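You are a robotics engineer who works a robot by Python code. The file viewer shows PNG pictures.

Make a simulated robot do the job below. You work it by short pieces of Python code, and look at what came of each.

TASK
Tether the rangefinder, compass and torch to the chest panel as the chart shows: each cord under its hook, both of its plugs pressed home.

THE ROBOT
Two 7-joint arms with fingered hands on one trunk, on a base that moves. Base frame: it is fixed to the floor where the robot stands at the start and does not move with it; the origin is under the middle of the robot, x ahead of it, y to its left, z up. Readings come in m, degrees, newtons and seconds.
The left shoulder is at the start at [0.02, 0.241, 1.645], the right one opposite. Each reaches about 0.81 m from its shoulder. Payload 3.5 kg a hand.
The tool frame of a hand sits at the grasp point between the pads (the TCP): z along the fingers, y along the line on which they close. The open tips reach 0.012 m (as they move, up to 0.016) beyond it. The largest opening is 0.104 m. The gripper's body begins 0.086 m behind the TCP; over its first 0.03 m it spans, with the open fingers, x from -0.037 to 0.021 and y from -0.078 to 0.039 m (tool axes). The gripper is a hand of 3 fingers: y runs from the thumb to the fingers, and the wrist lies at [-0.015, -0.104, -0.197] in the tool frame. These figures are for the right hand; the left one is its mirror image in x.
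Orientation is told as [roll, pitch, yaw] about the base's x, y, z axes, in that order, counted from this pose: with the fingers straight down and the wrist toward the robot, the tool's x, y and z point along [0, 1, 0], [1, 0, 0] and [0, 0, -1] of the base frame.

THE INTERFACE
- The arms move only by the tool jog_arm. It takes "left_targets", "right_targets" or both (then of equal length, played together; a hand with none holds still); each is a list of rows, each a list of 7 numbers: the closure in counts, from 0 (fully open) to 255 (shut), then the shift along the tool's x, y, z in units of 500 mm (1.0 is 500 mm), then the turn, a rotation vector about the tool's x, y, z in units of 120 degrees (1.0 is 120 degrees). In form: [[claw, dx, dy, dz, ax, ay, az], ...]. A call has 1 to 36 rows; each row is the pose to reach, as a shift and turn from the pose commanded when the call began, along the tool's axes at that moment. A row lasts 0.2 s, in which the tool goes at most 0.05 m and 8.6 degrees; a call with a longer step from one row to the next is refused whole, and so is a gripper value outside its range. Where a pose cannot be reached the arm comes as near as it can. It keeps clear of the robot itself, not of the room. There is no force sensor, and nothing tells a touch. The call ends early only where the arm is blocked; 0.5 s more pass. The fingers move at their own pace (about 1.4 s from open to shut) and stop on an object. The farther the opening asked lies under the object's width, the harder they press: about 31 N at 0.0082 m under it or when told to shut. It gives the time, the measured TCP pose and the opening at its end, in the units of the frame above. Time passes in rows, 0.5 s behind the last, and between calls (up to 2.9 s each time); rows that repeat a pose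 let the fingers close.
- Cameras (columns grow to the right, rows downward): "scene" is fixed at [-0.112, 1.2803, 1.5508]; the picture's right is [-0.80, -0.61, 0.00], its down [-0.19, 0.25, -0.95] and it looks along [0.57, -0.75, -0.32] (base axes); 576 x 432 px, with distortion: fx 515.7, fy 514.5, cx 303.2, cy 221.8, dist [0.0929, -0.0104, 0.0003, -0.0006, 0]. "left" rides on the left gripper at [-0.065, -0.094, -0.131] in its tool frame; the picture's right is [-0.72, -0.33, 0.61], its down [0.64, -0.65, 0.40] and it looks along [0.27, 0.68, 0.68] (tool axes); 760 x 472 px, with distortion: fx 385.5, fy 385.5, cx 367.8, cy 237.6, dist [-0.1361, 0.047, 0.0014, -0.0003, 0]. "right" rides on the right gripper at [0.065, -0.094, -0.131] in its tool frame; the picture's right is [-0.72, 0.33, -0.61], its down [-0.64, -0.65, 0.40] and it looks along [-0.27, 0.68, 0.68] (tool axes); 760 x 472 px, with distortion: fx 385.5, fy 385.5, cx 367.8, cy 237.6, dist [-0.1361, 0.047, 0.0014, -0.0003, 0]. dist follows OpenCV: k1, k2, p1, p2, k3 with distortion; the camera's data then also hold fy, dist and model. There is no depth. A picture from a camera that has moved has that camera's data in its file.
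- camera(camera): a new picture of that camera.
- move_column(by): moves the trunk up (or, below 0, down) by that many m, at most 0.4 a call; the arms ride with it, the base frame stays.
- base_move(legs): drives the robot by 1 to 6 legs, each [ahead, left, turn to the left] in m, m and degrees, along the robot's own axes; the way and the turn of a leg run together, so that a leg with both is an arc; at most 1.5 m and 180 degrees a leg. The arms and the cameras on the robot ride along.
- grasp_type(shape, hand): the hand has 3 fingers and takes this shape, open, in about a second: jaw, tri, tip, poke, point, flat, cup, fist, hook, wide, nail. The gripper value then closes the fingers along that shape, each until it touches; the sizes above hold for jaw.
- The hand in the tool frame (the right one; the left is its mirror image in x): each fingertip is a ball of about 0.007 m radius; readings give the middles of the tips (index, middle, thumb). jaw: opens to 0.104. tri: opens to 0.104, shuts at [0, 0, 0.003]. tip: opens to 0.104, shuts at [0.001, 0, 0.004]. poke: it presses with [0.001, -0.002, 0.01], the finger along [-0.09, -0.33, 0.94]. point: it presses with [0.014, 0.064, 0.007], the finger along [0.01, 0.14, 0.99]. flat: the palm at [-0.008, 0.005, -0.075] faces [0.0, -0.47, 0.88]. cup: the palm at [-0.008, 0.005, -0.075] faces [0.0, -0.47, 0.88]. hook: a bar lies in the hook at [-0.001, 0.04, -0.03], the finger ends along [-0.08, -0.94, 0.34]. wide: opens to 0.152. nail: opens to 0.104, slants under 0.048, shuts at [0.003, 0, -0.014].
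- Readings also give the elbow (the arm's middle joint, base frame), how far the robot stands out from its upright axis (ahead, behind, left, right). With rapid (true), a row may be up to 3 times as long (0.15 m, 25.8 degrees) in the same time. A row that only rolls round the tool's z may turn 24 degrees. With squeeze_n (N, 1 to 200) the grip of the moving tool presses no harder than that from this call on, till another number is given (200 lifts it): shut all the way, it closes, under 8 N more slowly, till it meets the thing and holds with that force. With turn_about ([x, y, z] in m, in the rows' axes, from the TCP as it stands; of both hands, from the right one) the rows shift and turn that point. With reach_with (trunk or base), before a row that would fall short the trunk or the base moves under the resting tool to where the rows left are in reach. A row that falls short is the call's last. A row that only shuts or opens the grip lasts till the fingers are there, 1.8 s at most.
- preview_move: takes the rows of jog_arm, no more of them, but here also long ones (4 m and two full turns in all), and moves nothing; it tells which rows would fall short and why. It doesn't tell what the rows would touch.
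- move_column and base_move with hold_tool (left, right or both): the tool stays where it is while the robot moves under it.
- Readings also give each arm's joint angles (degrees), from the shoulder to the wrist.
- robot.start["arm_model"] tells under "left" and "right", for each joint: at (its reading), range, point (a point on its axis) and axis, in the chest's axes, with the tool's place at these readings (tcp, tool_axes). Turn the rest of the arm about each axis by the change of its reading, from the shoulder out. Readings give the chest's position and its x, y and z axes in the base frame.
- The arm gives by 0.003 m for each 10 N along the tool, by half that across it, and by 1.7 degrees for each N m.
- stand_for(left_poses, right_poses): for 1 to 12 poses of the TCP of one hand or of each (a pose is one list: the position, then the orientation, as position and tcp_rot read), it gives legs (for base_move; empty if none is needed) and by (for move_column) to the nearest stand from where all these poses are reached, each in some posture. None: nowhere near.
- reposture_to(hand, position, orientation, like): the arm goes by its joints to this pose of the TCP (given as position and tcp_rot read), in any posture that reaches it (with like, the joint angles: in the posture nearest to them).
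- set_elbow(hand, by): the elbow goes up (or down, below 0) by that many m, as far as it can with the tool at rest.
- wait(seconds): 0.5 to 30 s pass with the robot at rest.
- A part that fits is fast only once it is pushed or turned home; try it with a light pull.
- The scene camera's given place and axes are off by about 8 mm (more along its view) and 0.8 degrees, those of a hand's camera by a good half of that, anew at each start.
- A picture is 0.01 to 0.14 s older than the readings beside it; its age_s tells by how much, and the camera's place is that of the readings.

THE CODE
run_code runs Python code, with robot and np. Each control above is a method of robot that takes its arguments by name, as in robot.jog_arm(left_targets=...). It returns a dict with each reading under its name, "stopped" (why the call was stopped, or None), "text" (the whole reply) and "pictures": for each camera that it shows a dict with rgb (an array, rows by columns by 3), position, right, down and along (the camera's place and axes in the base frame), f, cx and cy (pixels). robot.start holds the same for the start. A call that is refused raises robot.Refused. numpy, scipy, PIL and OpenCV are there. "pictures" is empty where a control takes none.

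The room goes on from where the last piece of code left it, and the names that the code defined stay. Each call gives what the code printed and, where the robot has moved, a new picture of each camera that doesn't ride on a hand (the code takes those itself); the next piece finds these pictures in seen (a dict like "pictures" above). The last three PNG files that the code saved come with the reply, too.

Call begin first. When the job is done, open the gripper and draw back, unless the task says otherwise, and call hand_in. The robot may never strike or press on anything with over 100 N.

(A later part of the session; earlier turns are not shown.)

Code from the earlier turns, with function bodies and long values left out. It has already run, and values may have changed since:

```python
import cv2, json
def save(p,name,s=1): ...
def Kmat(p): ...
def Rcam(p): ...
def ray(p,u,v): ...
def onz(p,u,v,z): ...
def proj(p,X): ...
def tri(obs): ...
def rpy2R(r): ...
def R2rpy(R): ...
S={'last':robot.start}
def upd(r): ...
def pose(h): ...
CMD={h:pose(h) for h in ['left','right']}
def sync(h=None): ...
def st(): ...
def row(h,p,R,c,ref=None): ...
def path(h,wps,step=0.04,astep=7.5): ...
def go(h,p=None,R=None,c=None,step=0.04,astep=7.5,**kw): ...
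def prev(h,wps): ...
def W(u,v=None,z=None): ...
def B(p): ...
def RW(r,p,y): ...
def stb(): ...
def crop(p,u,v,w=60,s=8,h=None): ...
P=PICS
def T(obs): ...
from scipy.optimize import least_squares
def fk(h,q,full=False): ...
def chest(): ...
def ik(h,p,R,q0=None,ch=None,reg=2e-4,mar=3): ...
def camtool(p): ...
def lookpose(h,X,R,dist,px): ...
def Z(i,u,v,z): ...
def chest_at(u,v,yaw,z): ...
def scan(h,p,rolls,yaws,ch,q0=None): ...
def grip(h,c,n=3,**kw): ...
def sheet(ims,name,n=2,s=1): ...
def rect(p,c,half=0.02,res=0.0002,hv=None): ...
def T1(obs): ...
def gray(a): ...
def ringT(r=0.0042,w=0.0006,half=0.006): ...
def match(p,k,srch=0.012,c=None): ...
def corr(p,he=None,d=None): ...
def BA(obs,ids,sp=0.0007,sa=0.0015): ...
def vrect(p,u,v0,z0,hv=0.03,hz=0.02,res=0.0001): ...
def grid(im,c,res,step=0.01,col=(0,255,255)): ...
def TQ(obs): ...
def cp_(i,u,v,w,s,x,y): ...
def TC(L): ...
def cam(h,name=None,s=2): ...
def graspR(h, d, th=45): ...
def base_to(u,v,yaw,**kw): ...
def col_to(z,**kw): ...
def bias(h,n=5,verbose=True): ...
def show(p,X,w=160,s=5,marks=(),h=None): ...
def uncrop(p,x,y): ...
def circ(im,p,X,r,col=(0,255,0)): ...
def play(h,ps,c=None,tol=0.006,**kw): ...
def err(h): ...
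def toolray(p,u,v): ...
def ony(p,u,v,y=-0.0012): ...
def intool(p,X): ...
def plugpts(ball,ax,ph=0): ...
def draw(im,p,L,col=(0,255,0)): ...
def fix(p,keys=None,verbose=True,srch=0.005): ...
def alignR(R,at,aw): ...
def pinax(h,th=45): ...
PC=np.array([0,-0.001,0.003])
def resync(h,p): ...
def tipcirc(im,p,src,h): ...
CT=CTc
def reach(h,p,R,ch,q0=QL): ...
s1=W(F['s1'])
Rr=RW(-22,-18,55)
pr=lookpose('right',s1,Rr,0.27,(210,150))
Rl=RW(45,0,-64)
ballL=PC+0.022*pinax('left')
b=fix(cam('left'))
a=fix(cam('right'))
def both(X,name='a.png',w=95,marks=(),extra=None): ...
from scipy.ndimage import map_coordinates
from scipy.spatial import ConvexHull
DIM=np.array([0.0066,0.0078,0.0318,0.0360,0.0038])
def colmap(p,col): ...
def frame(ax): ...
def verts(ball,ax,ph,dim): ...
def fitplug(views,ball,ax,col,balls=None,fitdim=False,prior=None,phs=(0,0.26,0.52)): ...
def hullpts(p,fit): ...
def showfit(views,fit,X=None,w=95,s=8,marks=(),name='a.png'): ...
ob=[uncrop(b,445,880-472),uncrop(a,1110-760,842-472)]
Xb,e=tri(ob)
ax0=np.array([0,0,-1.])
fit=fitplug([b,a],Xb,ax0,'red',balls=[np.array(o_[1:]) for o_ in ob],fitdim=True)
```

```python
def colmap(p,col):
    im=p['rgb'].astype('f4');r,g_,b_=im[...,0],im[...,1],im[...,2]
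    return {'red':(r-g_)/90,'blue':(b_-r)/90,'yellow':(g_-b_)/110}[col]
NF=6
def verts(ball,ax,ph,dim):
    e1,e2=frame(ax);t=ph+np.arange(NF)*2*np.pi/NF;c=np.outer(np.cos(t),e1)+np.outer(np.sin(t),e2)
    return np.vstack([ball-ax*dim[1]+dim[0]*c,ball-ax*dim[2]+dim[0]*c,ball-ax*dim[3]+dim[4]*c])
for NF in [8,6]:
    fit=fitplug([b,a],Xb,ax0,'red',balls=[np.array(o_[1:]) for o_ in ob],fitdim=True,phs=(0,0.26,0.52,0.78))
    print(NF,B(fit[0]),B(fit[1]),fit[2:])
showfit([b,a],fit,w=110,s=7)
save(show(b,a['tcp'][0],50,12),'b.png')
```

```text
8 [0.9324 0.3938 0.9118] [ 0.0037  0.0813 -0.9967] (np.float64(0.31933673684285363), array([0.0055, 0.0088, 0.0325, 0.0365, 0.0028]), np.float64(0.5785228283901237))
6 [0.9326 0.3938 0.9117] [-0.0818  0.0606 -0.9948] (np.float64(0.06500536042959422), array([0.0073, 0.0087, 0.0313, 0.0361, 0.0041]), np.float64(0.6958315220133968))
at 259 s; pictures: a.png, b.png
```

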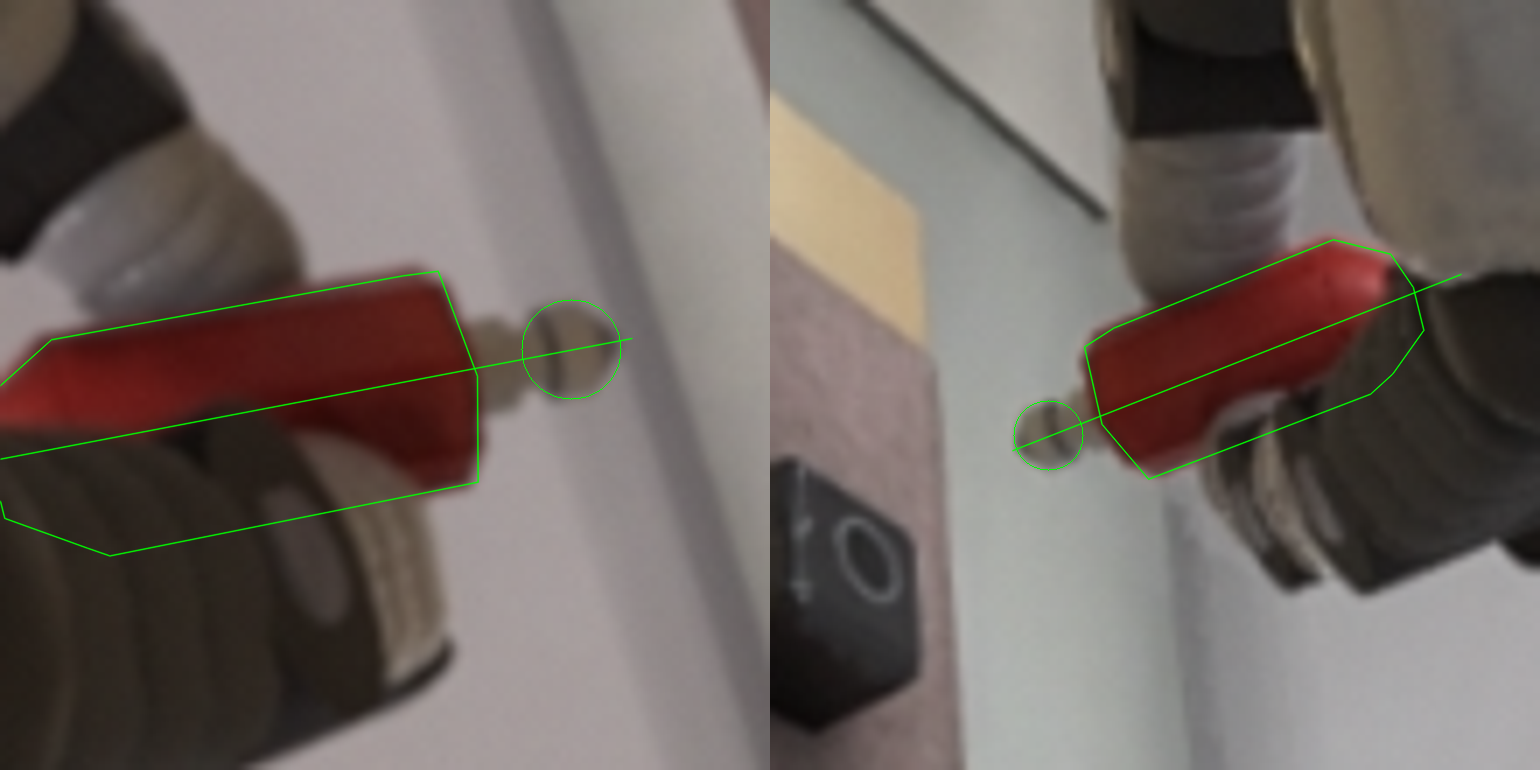

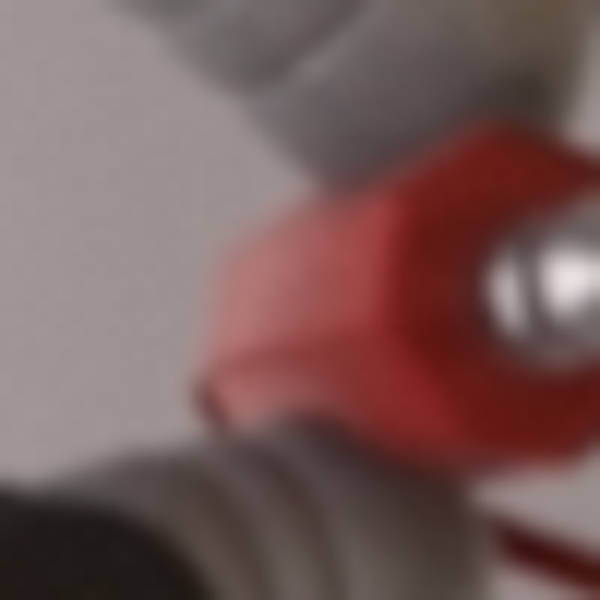

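```python
def edgeplane(p,xy1,xy2,col,rad=2.5):
    A_=np.array(uncrop(p,*xy1)[1:]);B_=np.array(uncrop(p,*xy2)[1:]);m=colmap(p,col);L=np.linalg.norm(B_-A_);t=(B_-A_)/L;n=np.array([t[1],-t[0]]);pts=[]
    ss=np.arange(-rad,rad+.01,0.1)
    for k in np.arange(1,L-1,1.0):
        q=A_+t*k;Pp=q+np.outer(ss,n);pr_=map_coordinates(m,[Pp[:,1],Pp[:,0]],order=1);pr_=(pr_-pr_[0])/(pr_[-1]-pr_[0]+1e-9)
        pts.append(q+n*(rad-np.clip(pr_,0,1).mean()*2*rad))
    D_=np.array([ray(p,*q)[1] for q in pts]);w=np.ones(len(D_))
    for it in range(5):
        nn=np.linalg.svd(D_*w[:,None])[2][-1];r=D_@nn*p['f'];w=1/np.sqrt(1+(r/0.25)**2)
    return nn
def axis2(n1,n2):
    v=np.cross(n1,n2);v/=np.linalg.norm(v);return v if v[2]<0 else -v
show(b,fit[0]-fit[1]*0.012,110,7)
ax=axis2(edgeplane(b,(50,333),(410,265),'red'),edgeplane(a,(1100-770,330),(1325-770,236),'red'));print(B(ax))
tp,tR=b['tcp'];ballL=intool(b,Xb);axL=tR.T@ax;print(ballL,axL)
DOWN=np.array([0,0,-1.])
resync('left',b);Rl=alignR(tR,axL,DOWN)
go('left',s1+[0,0,0.010]-Rl@ballL,Rl,step=0.005,astep=2);upd(robot.wait(seconds=0.5))
b=fix(cam('left'));a=fix(cam('right'))
def two(X,w=96,s=8,marks=(),lines=None,name='a.png',views=None):
    ims=[show(p,X,w,s,marks) for p in (views or (b,a))]
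    if lines: ims=[draw(im,p,lines) for im,p in zip(ims,views or (b,a))]
    save(np.hstack(ims),name)
two(s1+[0,0,0.02],marks=[s1,s1+[0,0,0.010]],lines=[np.array([s1+[0,0,0.016],s1+[0,0,0.05]])])
```

```text
[-0.0801  0.0497 -0.9956]
[-0.0157 -0.0031  0.0203] [-0.7396 -0.0812  0.6681]
pic 91 left
nofix ['n1']
pic 92 right
fix ['s1', 's2', 'n1', 'n2'] [-0.3 -0.3 -0.9] [0.01 0.01 0.01] res 0.225
at 261 s; pictures: scene, a.png
```

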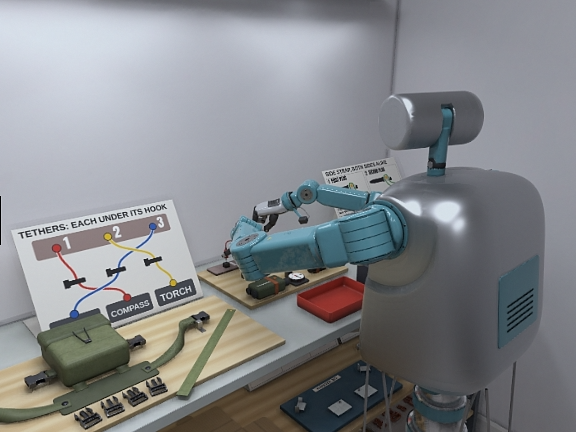

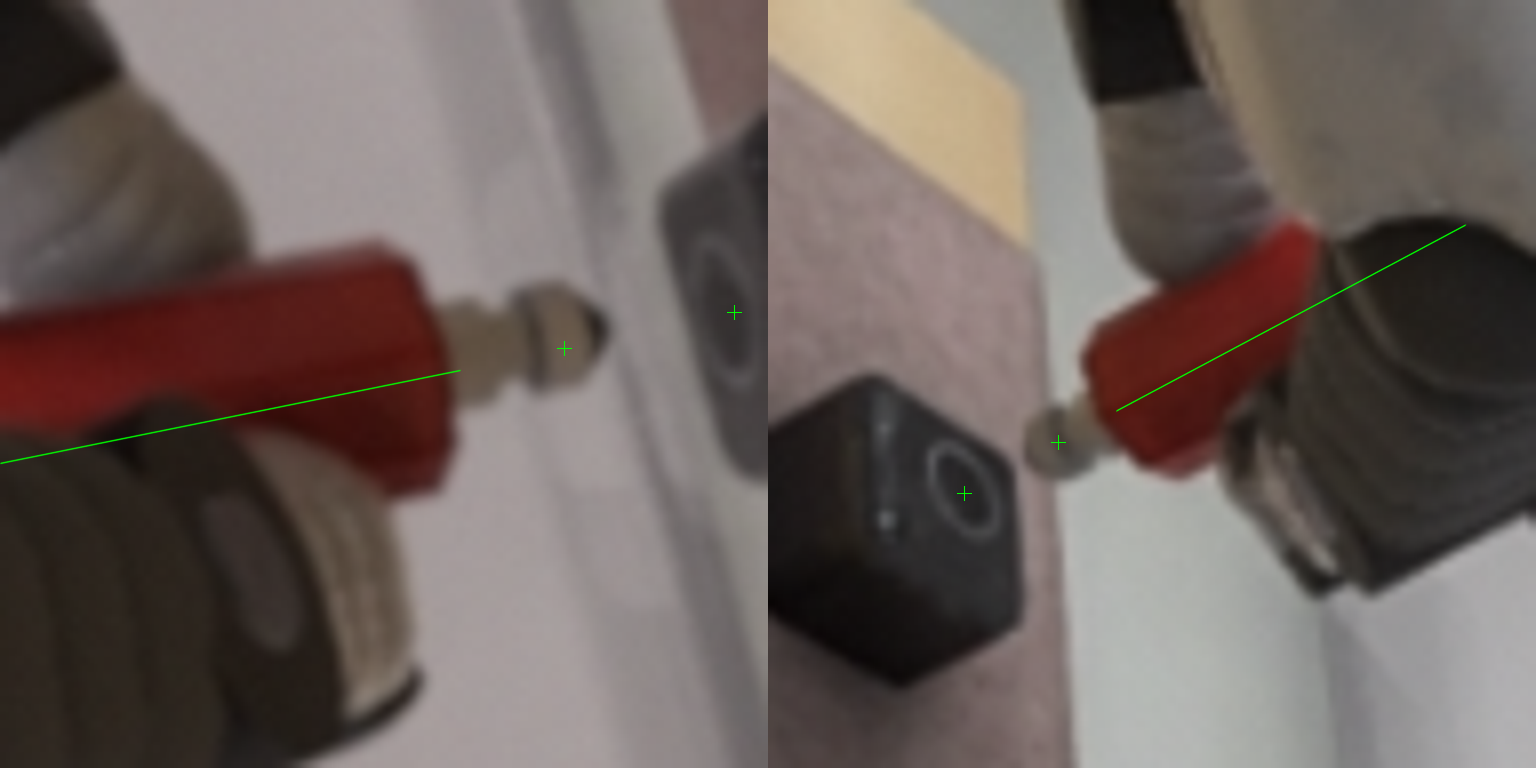

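```python
Xb,e=tri([uncrop(b,556,337),uncrop(a,1062-768,445)]);Xs,e2=tri([uncrop(b,725,311),uncrop(a,964-768,490)]);off=Xb-Xs;print(B(off)*1000,e,e2)
p0=CMD['left'][0]-off  # command that puts the ball centre at the socket's top
def steps(h,p0,R,zs,X,name='a.png',w=90,s=5):
    global a,b
    r1=[];r2=[]
    for z in zs:
        go(h,p0+[0,0,z/1000],R,step=0.002,tol=0.02);b=cam('left');a=cam('right');print(z,err(h),S['last'][h+'_finger_gap'],S['last'][h+'_fingertips'][0],S['last'][h+'_fingertips'][2])
        r1.append(show(b,X,w,s));r2.append(show(a,X,w,s))
    save(np.vstack([np.hstack(r1),np.hstack(r2)]),name)
steps('left',p0,Rl,[4,0,-3],s1+[0,0,0.012])
```

```text
[ 0.3329 -0.4807  9.8503] [0.0001 0.0001] [0.0001 0.0001]
pic 93 left
pic 94 right
4 [ 0.7 -0.1 -0.7] 0.0032 [-0.0009, 0.0095, 0.0045] [0.0006, -0.0128, 0.0032]
pic 95 left
pic 96 right
0 [ 2.1 -0.3 -0.7] 0.003 [-0.0009, 0.0095, 0.0045] [0.0006, -0.0128, 0.0032]
pic 97 left
pic 98 right
-3 [-0.3 -0.9  1.2] 0.003 [-0.0009, 0.0095, 0.0045] [0.0014, -0.0129, 0.0033]
at 264 s; pictures: scene, a.png
```

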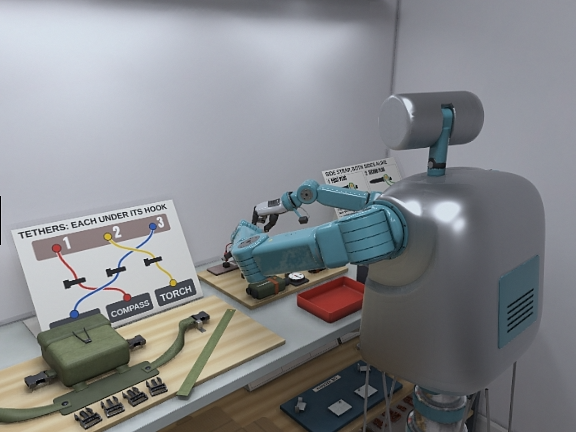

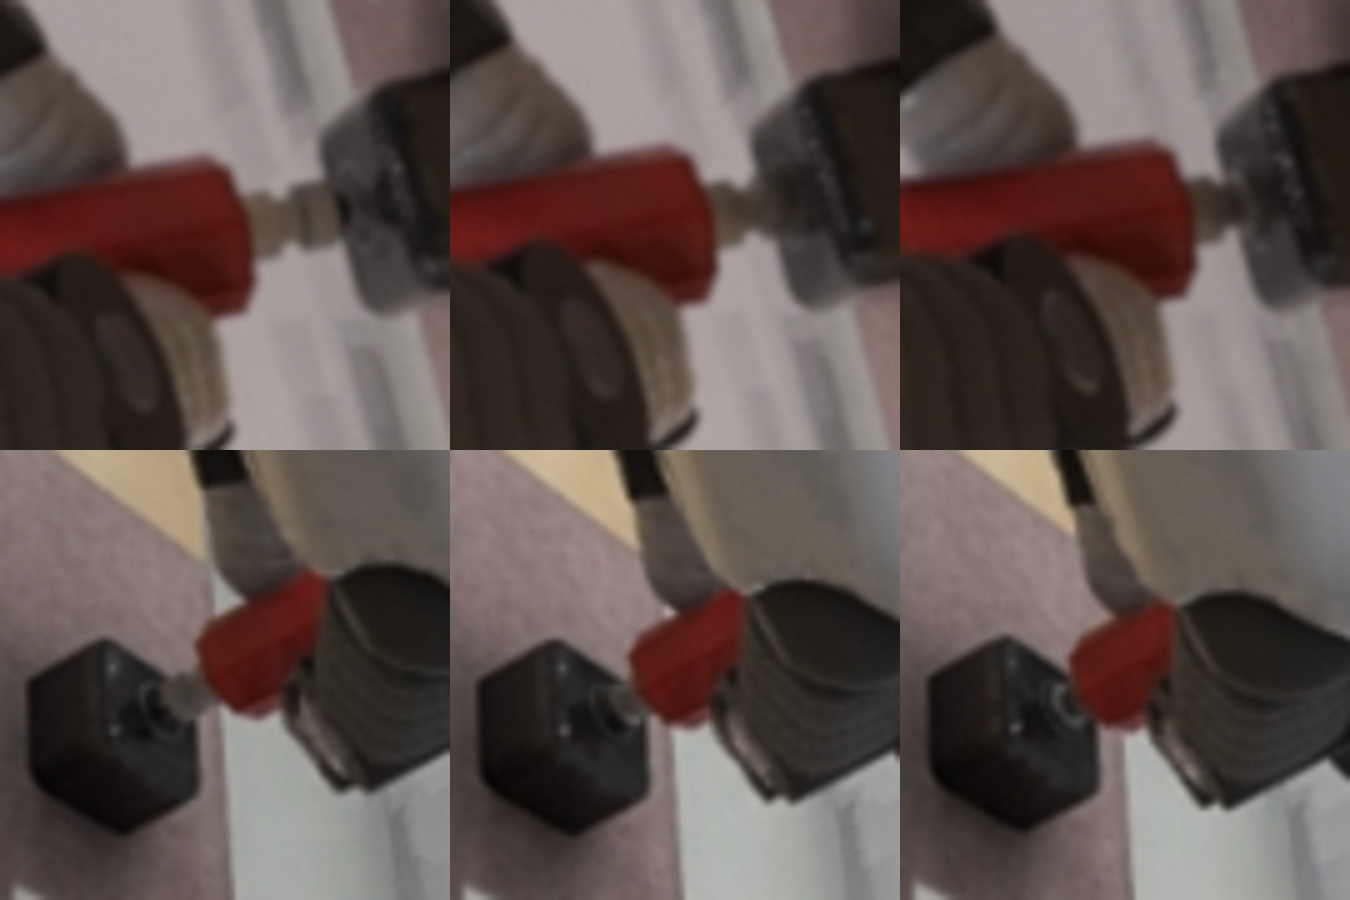

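```python
steps('left',p0,Rl,[-5,-7,-9,-11],s1+[0,0,0.010])
```

```text
pic 99 left
pic 100 right
-5 [ 0.9 -0.7  2. ] 0.003 [-0.0009, 0.0095, 0.0045] [0.0014, -0.0129, 0.0033]
pic 101 left
pic 102 right
-7 [ 1.5 -1.3  3.7] 0.003 [-0.0009, 0.0095, 0.0045] [0.0014, -0.0129, 0.0033]
pic 103 left
pic 104 right
-9 [ 0.5 -1.4  3.2] 0.003 [-0.0009, 0.0095, 0.0045] [0.0019, -0.0129, 0.0028]
pic 105 left
pic 106 right
-11 [-0.4 -1.8  3.5] 0.0026 [-0.0009, 0.0095, 0.0045] [0.0025, -0.0132, 0.0031]
at 267 s; pictures: scene, a.png
```

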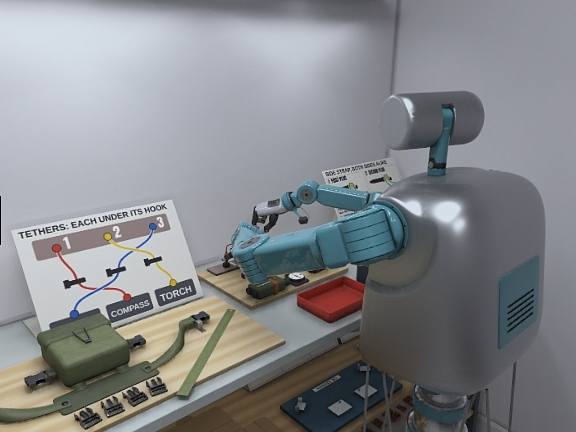

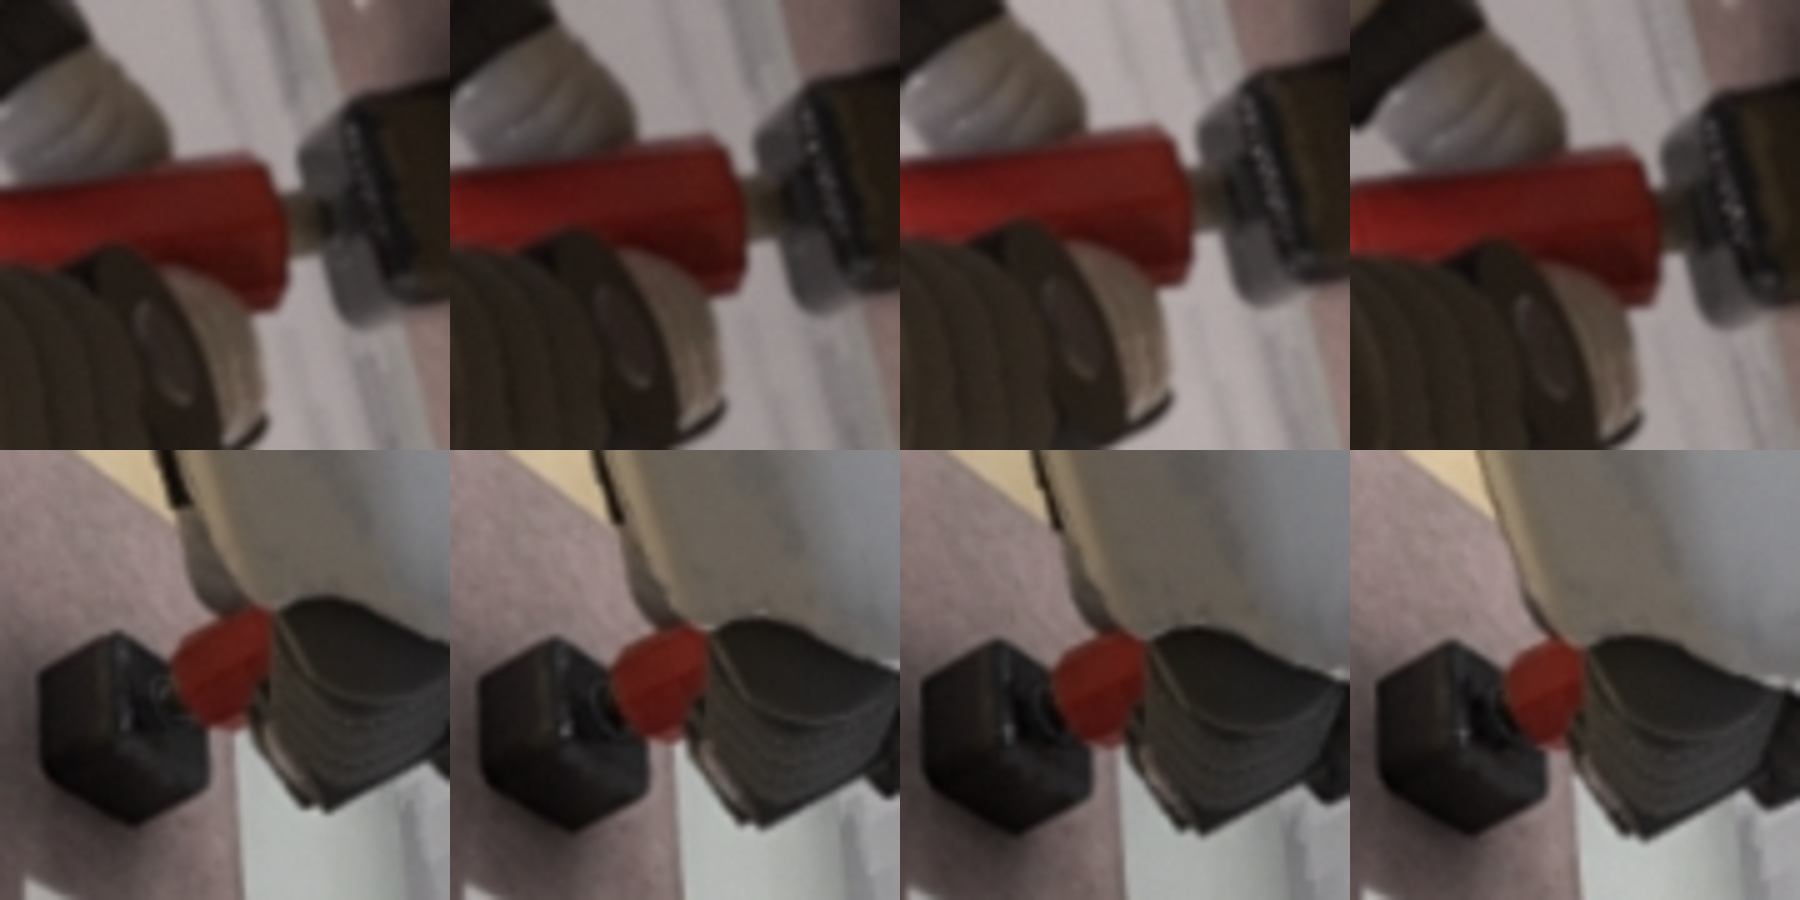

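```python
b=fix(b);a=fix(a)
n=edgeplane(b,(5,185),(260,150),'red');print('lean',np.degrees(np.arcsin(n@DOWN)),B(n))
yl=Rl[:,1].copy();print(B(yl))
p0=p0-yl*0.003
steps('left',p0,Rl,[-11,-12.5,-14],s1+[0,0,0.010],w=100,s=6)
```

```text
nofix ['n1']
fix ['s2', 'n1', 'n2'] [0.6 0.5 0.9] [ 0.04 -0.02 -0.01] res 0.2
lean -2.9216899136528878 [0.1679 0.9845 0.051 ]
[ 0.4302 -0.8991  0.0812]
pic 107 left
pic 108 right
-11 [ 0.8 -3.2  4.4] 0.0026 [-0.0009, 0.0095, 0.0045] [0.0028, -0.0124, 0.0035]
pic 109 left
pic 110 right
-12.5 [ 0.5 -3.1  5.4] 0.0026 [-0.0009, 0.0095, 0.0045] [0.0027, -0.0132, 0.0031]
pic 111 left
pic 112 right
-14 [ 1.  -3.   5.9] 0.0027 [-0.0009, 0.0095, 0.0045] [0.0029, -0.0115, 0.003]
at 269 s; pictures: scene, a.png
```

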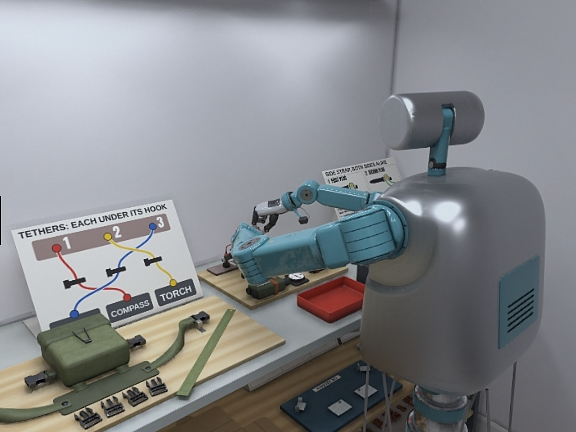

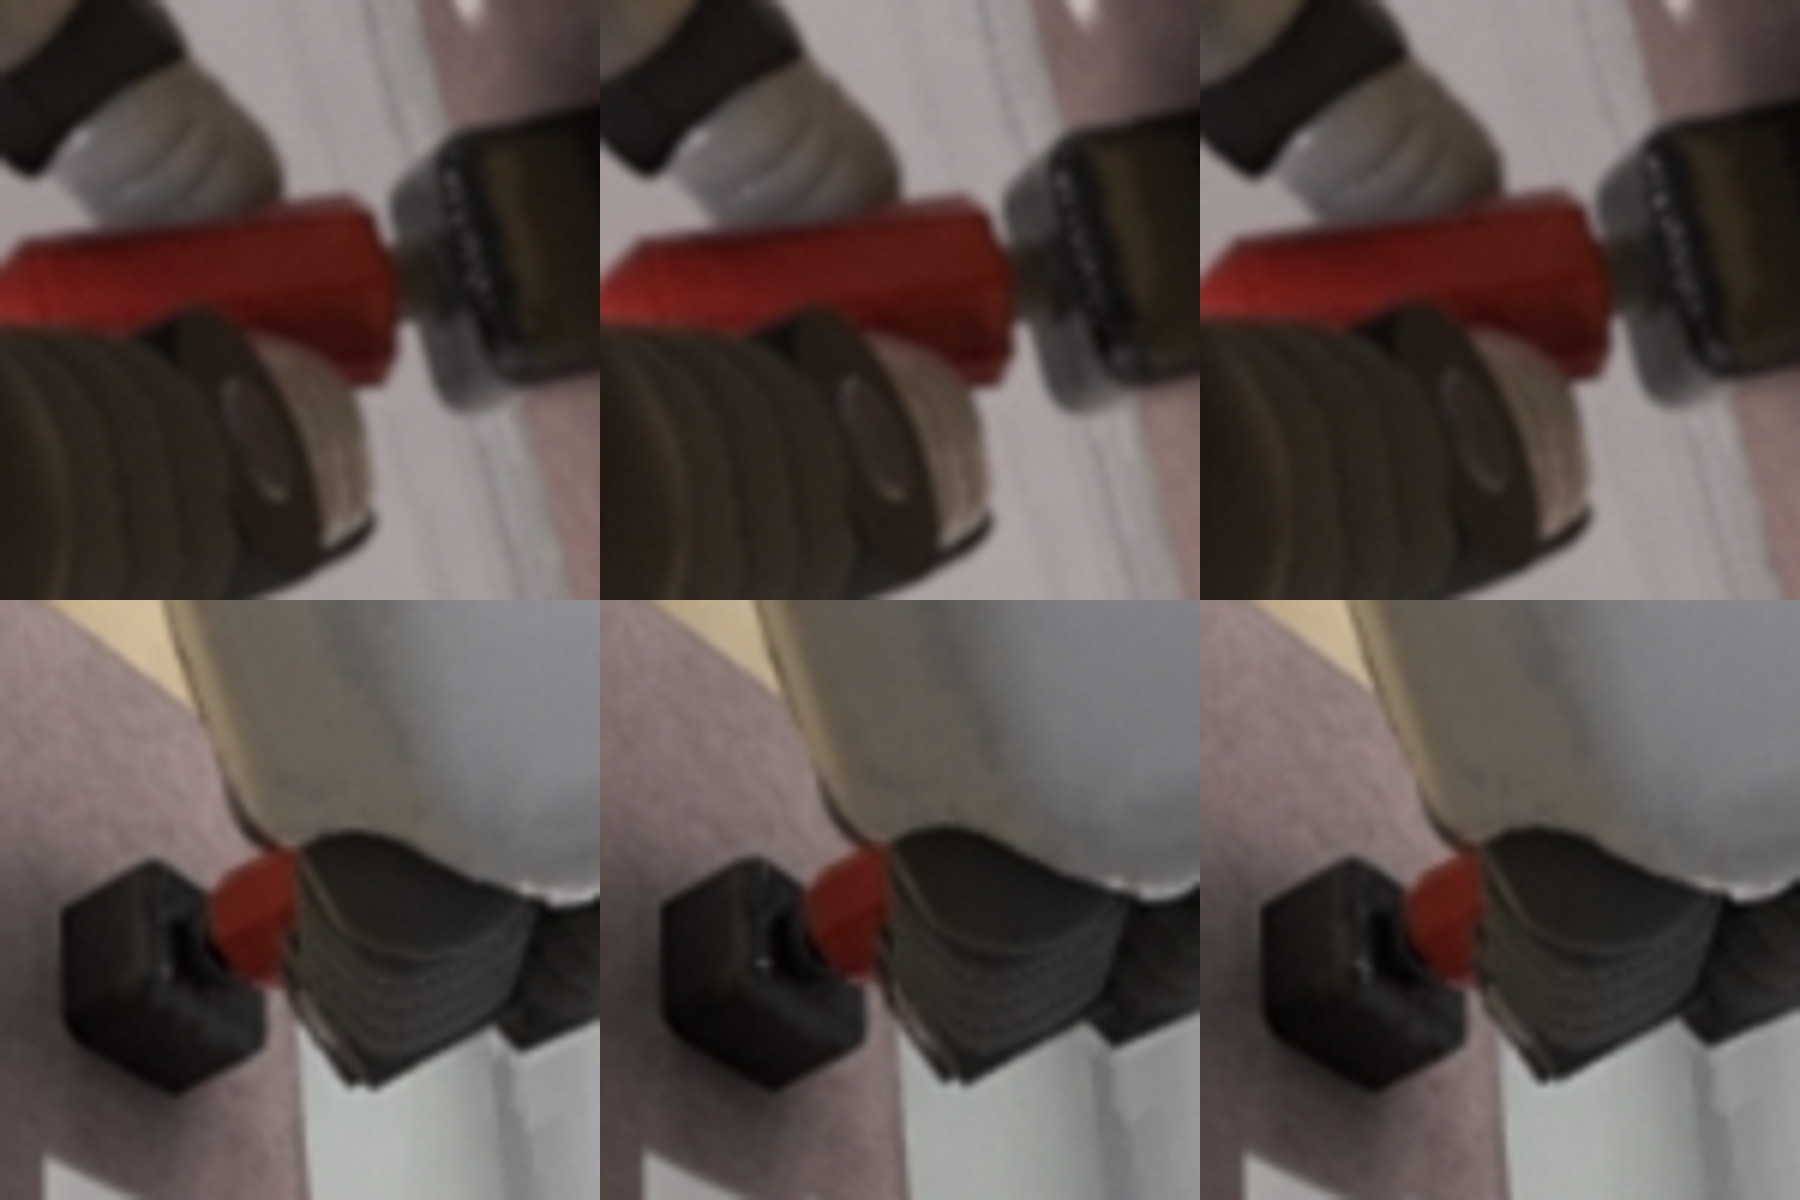

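```python
print(S['last']['left_tcp_rot'],R2rpy(CMD['left'][1]))
A1=a;B1=b
p0=p0+yl*0.003
go('left',p0+[0,0,-0.006],Rl,step=0.003,tol=0.02);print(err('left'),S['last']['left_fingertips'])
b=cam('left');a=cam('right');s_=cam('scene')
print(B(b['position']))
save(np.vstack([np.hstack([B1['rgb'],A1['rgb']]),np.hstack([show(b,s1+[0,0,0.01],95,8,h=59),cv2.resize(s_['rgb'][200:318,170:360],(760,472),interpolation=cv2.INTER_CUBIC)])]),'a.png')
```

```text
[48.2, -5.1, -75.7] [ 47.906   -4.6589 -75.4297]
[ 0.9 -1.4 -0.7] [[-0.0009, 0.0095, 0.0045], [0.0092, -0.0012, -0.0587], [0.0005, -0.0126, 0.0035]]
pic 113 left
pic 114 right
pic 115 scene
[0.7738 0.4111 0.942 ]
at 270 s; pictures: scene, a.png
```

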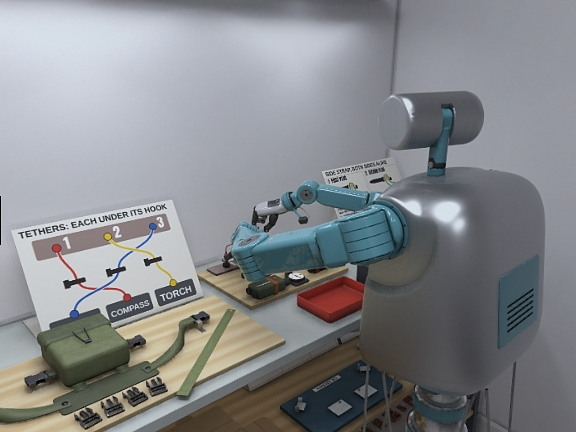

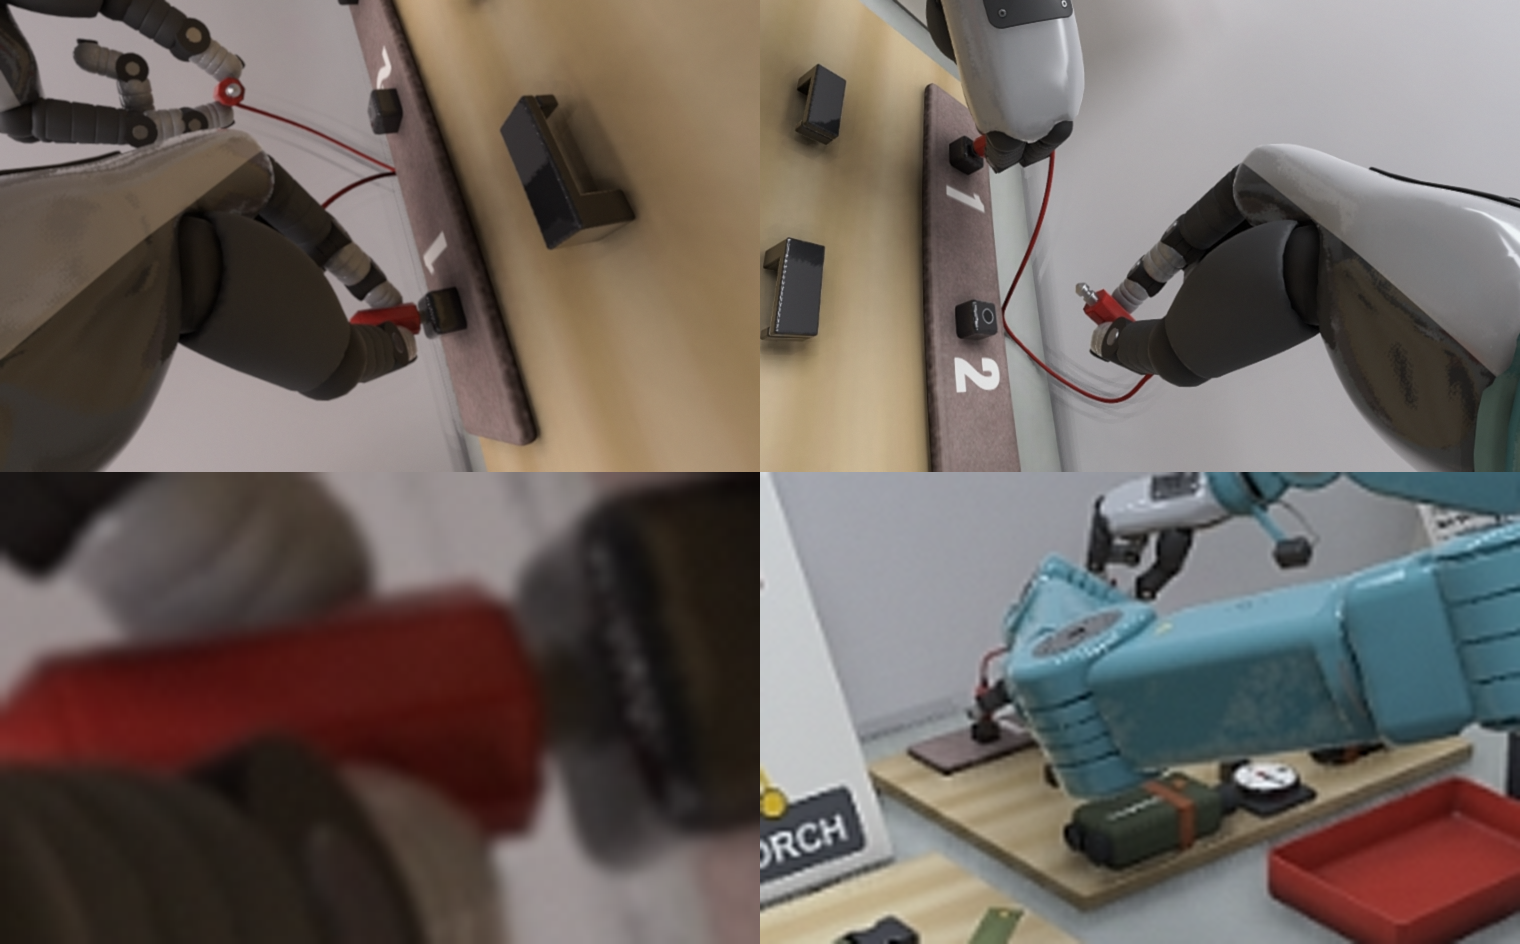

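```python
grip('left',195,4)
go('left',p0+W(-0.03,0.014,0.012),Rl,step=0.008)
b=fix(cam('left'));a=fix(cam('right'))
def circle3(c,r): t=np.linspace(0,2*np.pi,33);return c+r*np.c_[np.cos(t),np.sin(t),0*t]
two(s1+[0,0,0.018],w=120,s=7,lines=[circle3(s1,0.0066),np.array([s1,s1+[0,0,0.04]]),circle3(s1+[0,0,0.024],0.0066)])
```

```text
left gap 0.0251 [[0.0, 0.0197, 0.0039], [0.0087, -0.004, -0.0478], [0.0, -0.02, 0.0031]]
pic 116 left
nofix ['n1']
pic 117 right
fix ['s2', 'n1', 'n2'] [ 1.  -0.1  0.4] [-0.02 -0.02  0.01] res 0.175
at 273 s; pictures: scene, a.png
```

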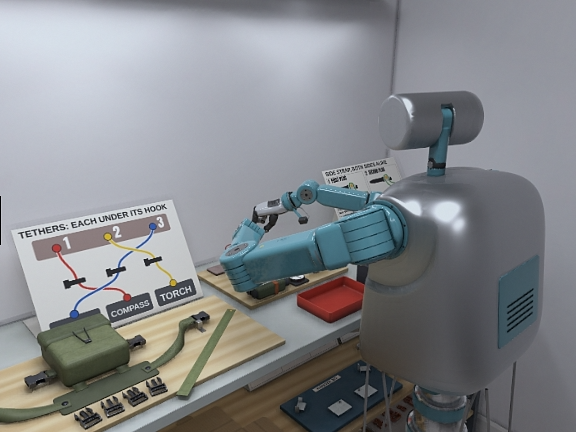

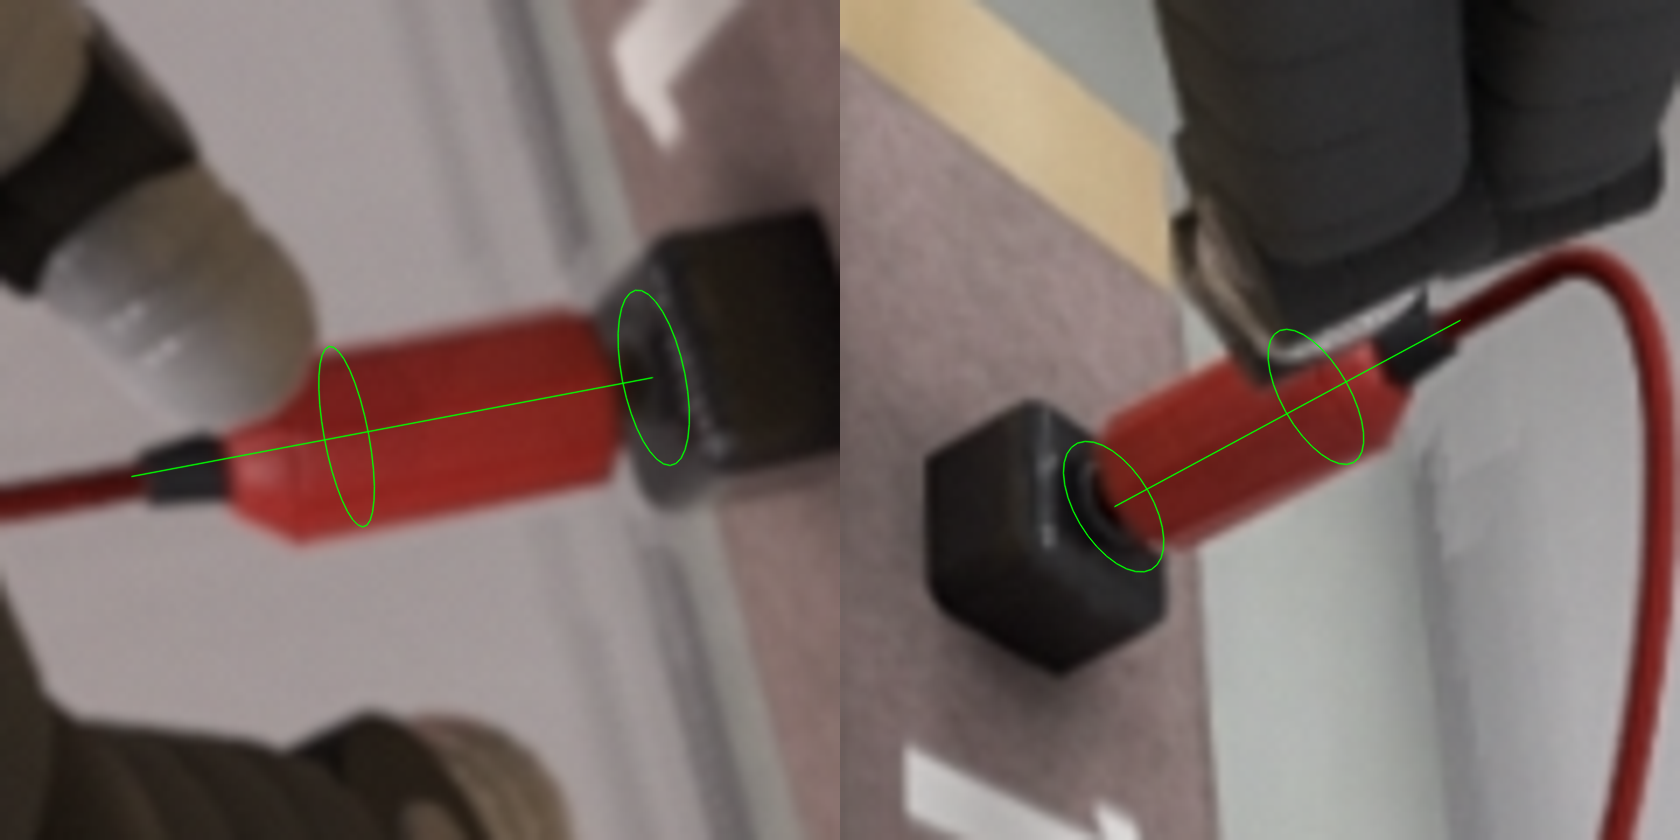

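```python
resync('left',b)
Rl=RW(42,0,-64);g=s1+[0,0,0.0335]
PCl=np.array([-0.0005,-0.0015,0.004])
go('left',g-Rl@PCl+W(-0.012,-0.005,0),Rl,step=0.008);go('left',g-Rl@PCl,Rl,step=0.005)
grip('left',255,4,squeeze_n=20)
p0=CMD['left'][0].copy()
steps('left',p0,Rl,[0,-4,-8,-11],s1+[0,0,0.015],w=110,s=4)
```

```text
left gap 0.0003 [[-0.0025, 0.004, 0.0041], [0.0083, -0.0027, -0.0571], [0.0014, -0.0096, 0.002]]
pic 118 left
pic 119 right
0 [ 0.2 -1.7  1. ] 0.0003 [-0.0022, 0.0029, 0.0037] [0.0014, -0.0096, 0.002]
pic 120 left
pic 121 right
-4 [ 0.3 -2.7  5.1] 0.0003 [-0.0022, 0.0029, 0.0037] [0.0014, -0.0096, 0.002]
pic 122 left
pic 123 right
-8 [-0.3 -3.1  7.5] 0.0 [-0.0016, 0.0038, 0.0035] [0.0021, -0.0095, 0.0036]
pic 124 left
pic 125 right
-11 [ 1.1 -2.9 10.2] 0.0003 [-0.0011, 0.0047, 0.004] [0.0021, -0.0095, 0.0036]
at 280 s; pictures: scene, a.png
```

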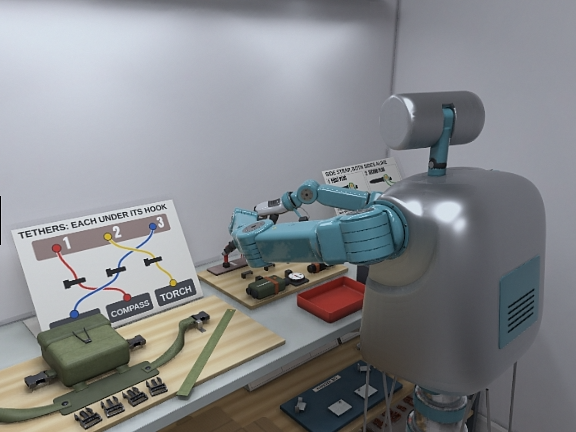

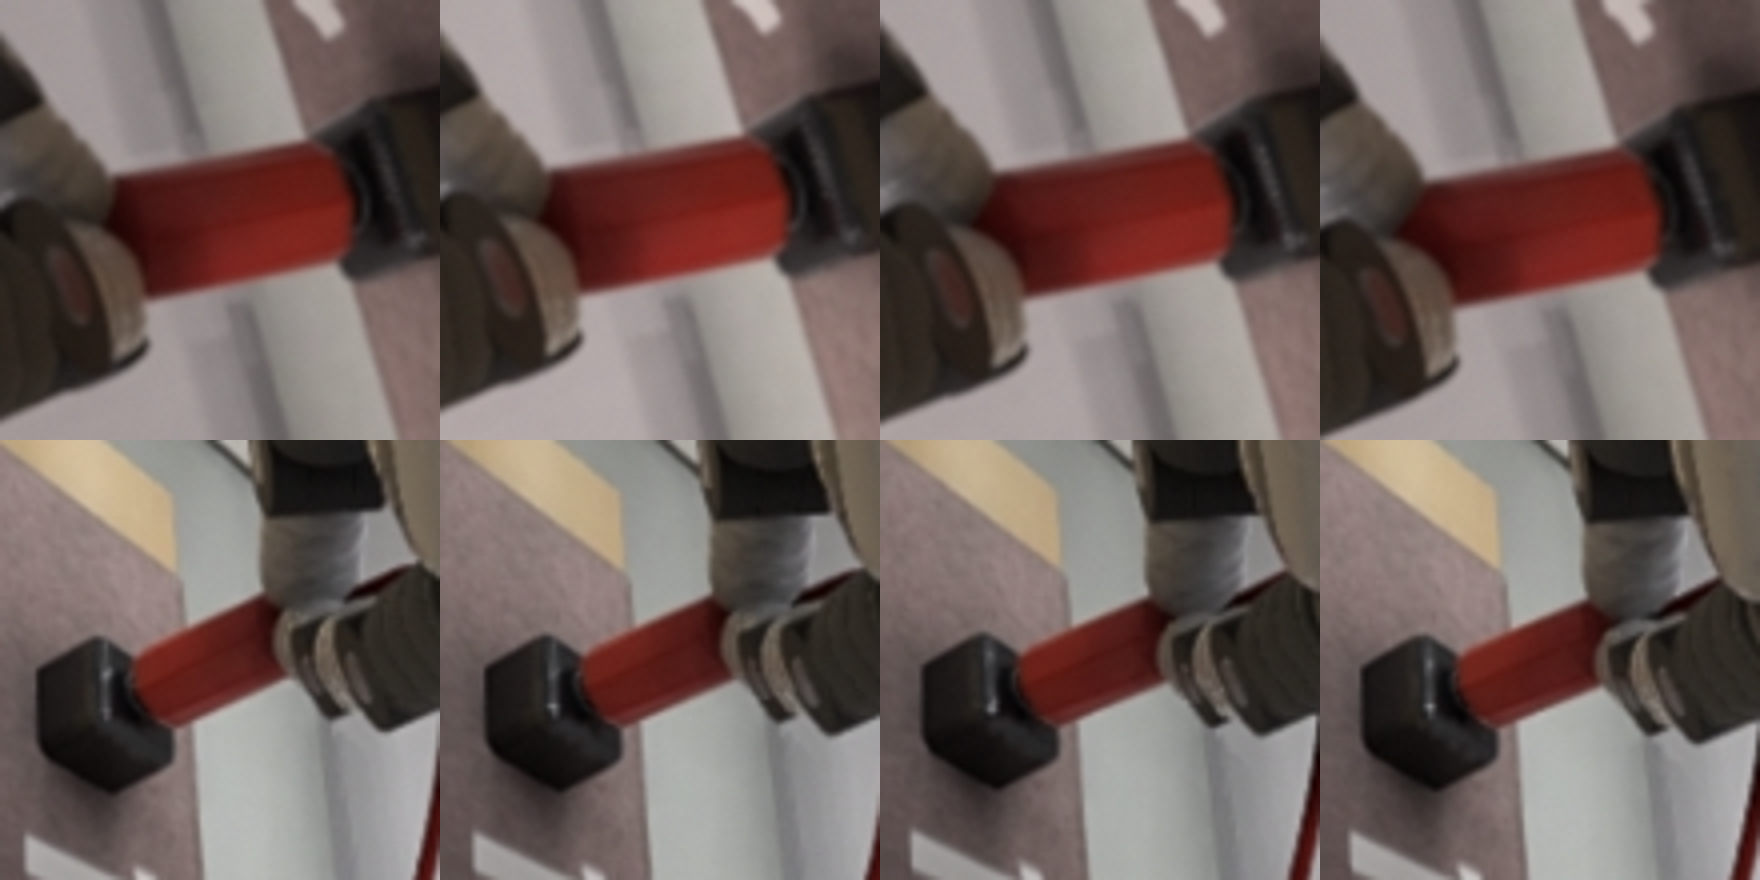

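```python
go('left',p0,Rl,step=0.004,tol=0.02);print(err('left'))
a=fix(cam('right'))
uv=proj(a,s1+[0,0,0.004])[0]
def gam(im,g_=0.6): return (255*(np.array(im)/255.)**g_).astype('u1')
ims=[gam(crop(P[i],uv[0],uv[1],44,10)[0]) for i in [96,117,119,123,125,a['id']]]
a['crop']=crop(a,uv[0],uv[1],44,10)[1]+(10,)
draw(ims[-1],a,[circle3(s1,0.0066),circle3(s1+[0,0,0.004],0.0066)])
sheet(ims,'a.png',3)
```

```text
[-0.  -1.3  0.6]
pic 126 right
fix ['s2', 'n1', 'n2'] [ 0.8 -0.6 -0.7] [-0.01 -0.02 -0.01] res 0.25
at 281 s; pictures: scene, a.png
```

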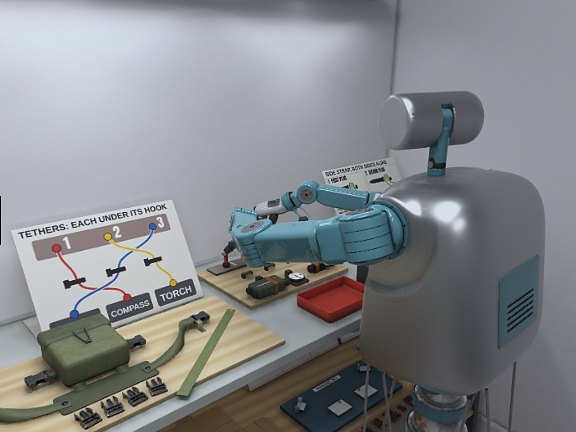

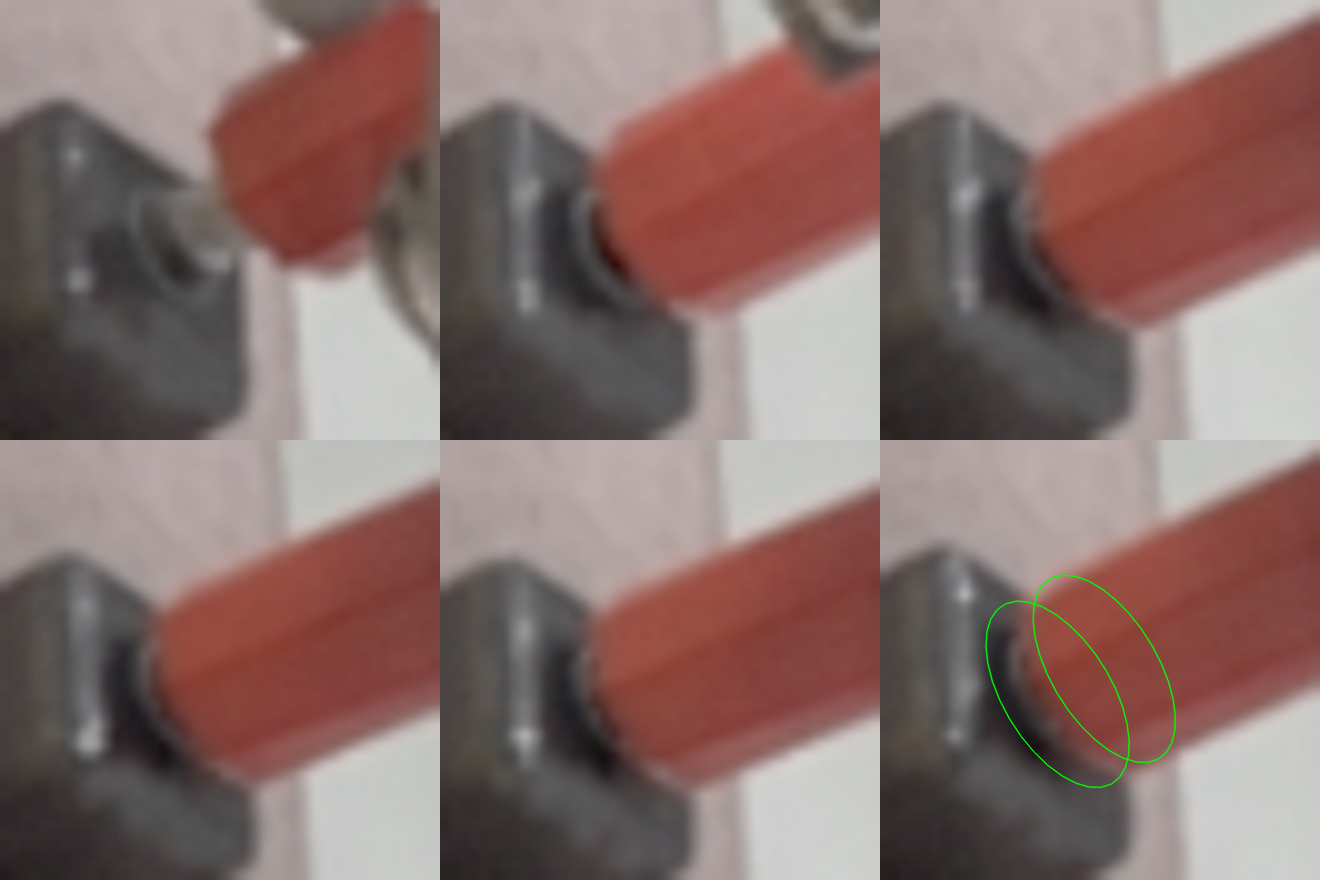

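```python
ims=[]
def snap(tag):
    global a
    a=cam('right');im=gam(crop(a,uv[0]+4,uv[1]-2,52,8)[0]);cv2.putText(im,str(tag),(5,20),0,0.6,(255,255,0),2);ims.append(im)
for du,dv,dz in [(0,1.5,-3),(0,3,-7),(0,5,-8),(2,4,-8),(-2,4,-8),(0,3.5,-8)]:
    go('left',p0+W(du,dv,dz)/1000,Rl,step=0.0015,tol=0.02);print(du,dv,dz,err('left'),S['last']['left_fingertips'][0],S['last']['left_fingertips'][2]);snap((du,dv,dz))
sheet(ims,'a.png',3)
```

```text
0 1.5 -3 [-0.4 -2.8  3.4] [-0.0038, 0.0013, 0.0027] [0.0004, -0.0053, 0.0024]
pic 127 right
0 3 -7 [-2.5 -4.8  5. ] [-0.0021, 0.0006, 0.0025] [0.002, -0.006, 0.0027]
pic 128 right
0 5 -8 [-2.3 -6.5  6. ] [-0.0021, 0.0006, 0.0025] [0.002, -0.006, 0.0027]
pic 129 right
2 4 -8 [-2.7 -4.7  6.6] [-0.0034, 0.0, 0.0035] [0.002, -0.006, 0.0027]
pic 130 right
-2 4 -8 [-0.6 -4.6  5.8] [-0.0017, 0.0009, 0.0027] [0.002, -0.006, 0.0027]
pic 131 right
0 3.5 -8 [-1.4 -5.6  5.8] [-0.0017, 0.0009, 0.0027] [0.002, -0.006, 0.0027]
pic 132 right
at 286 s; pictures: scene, a.png
```

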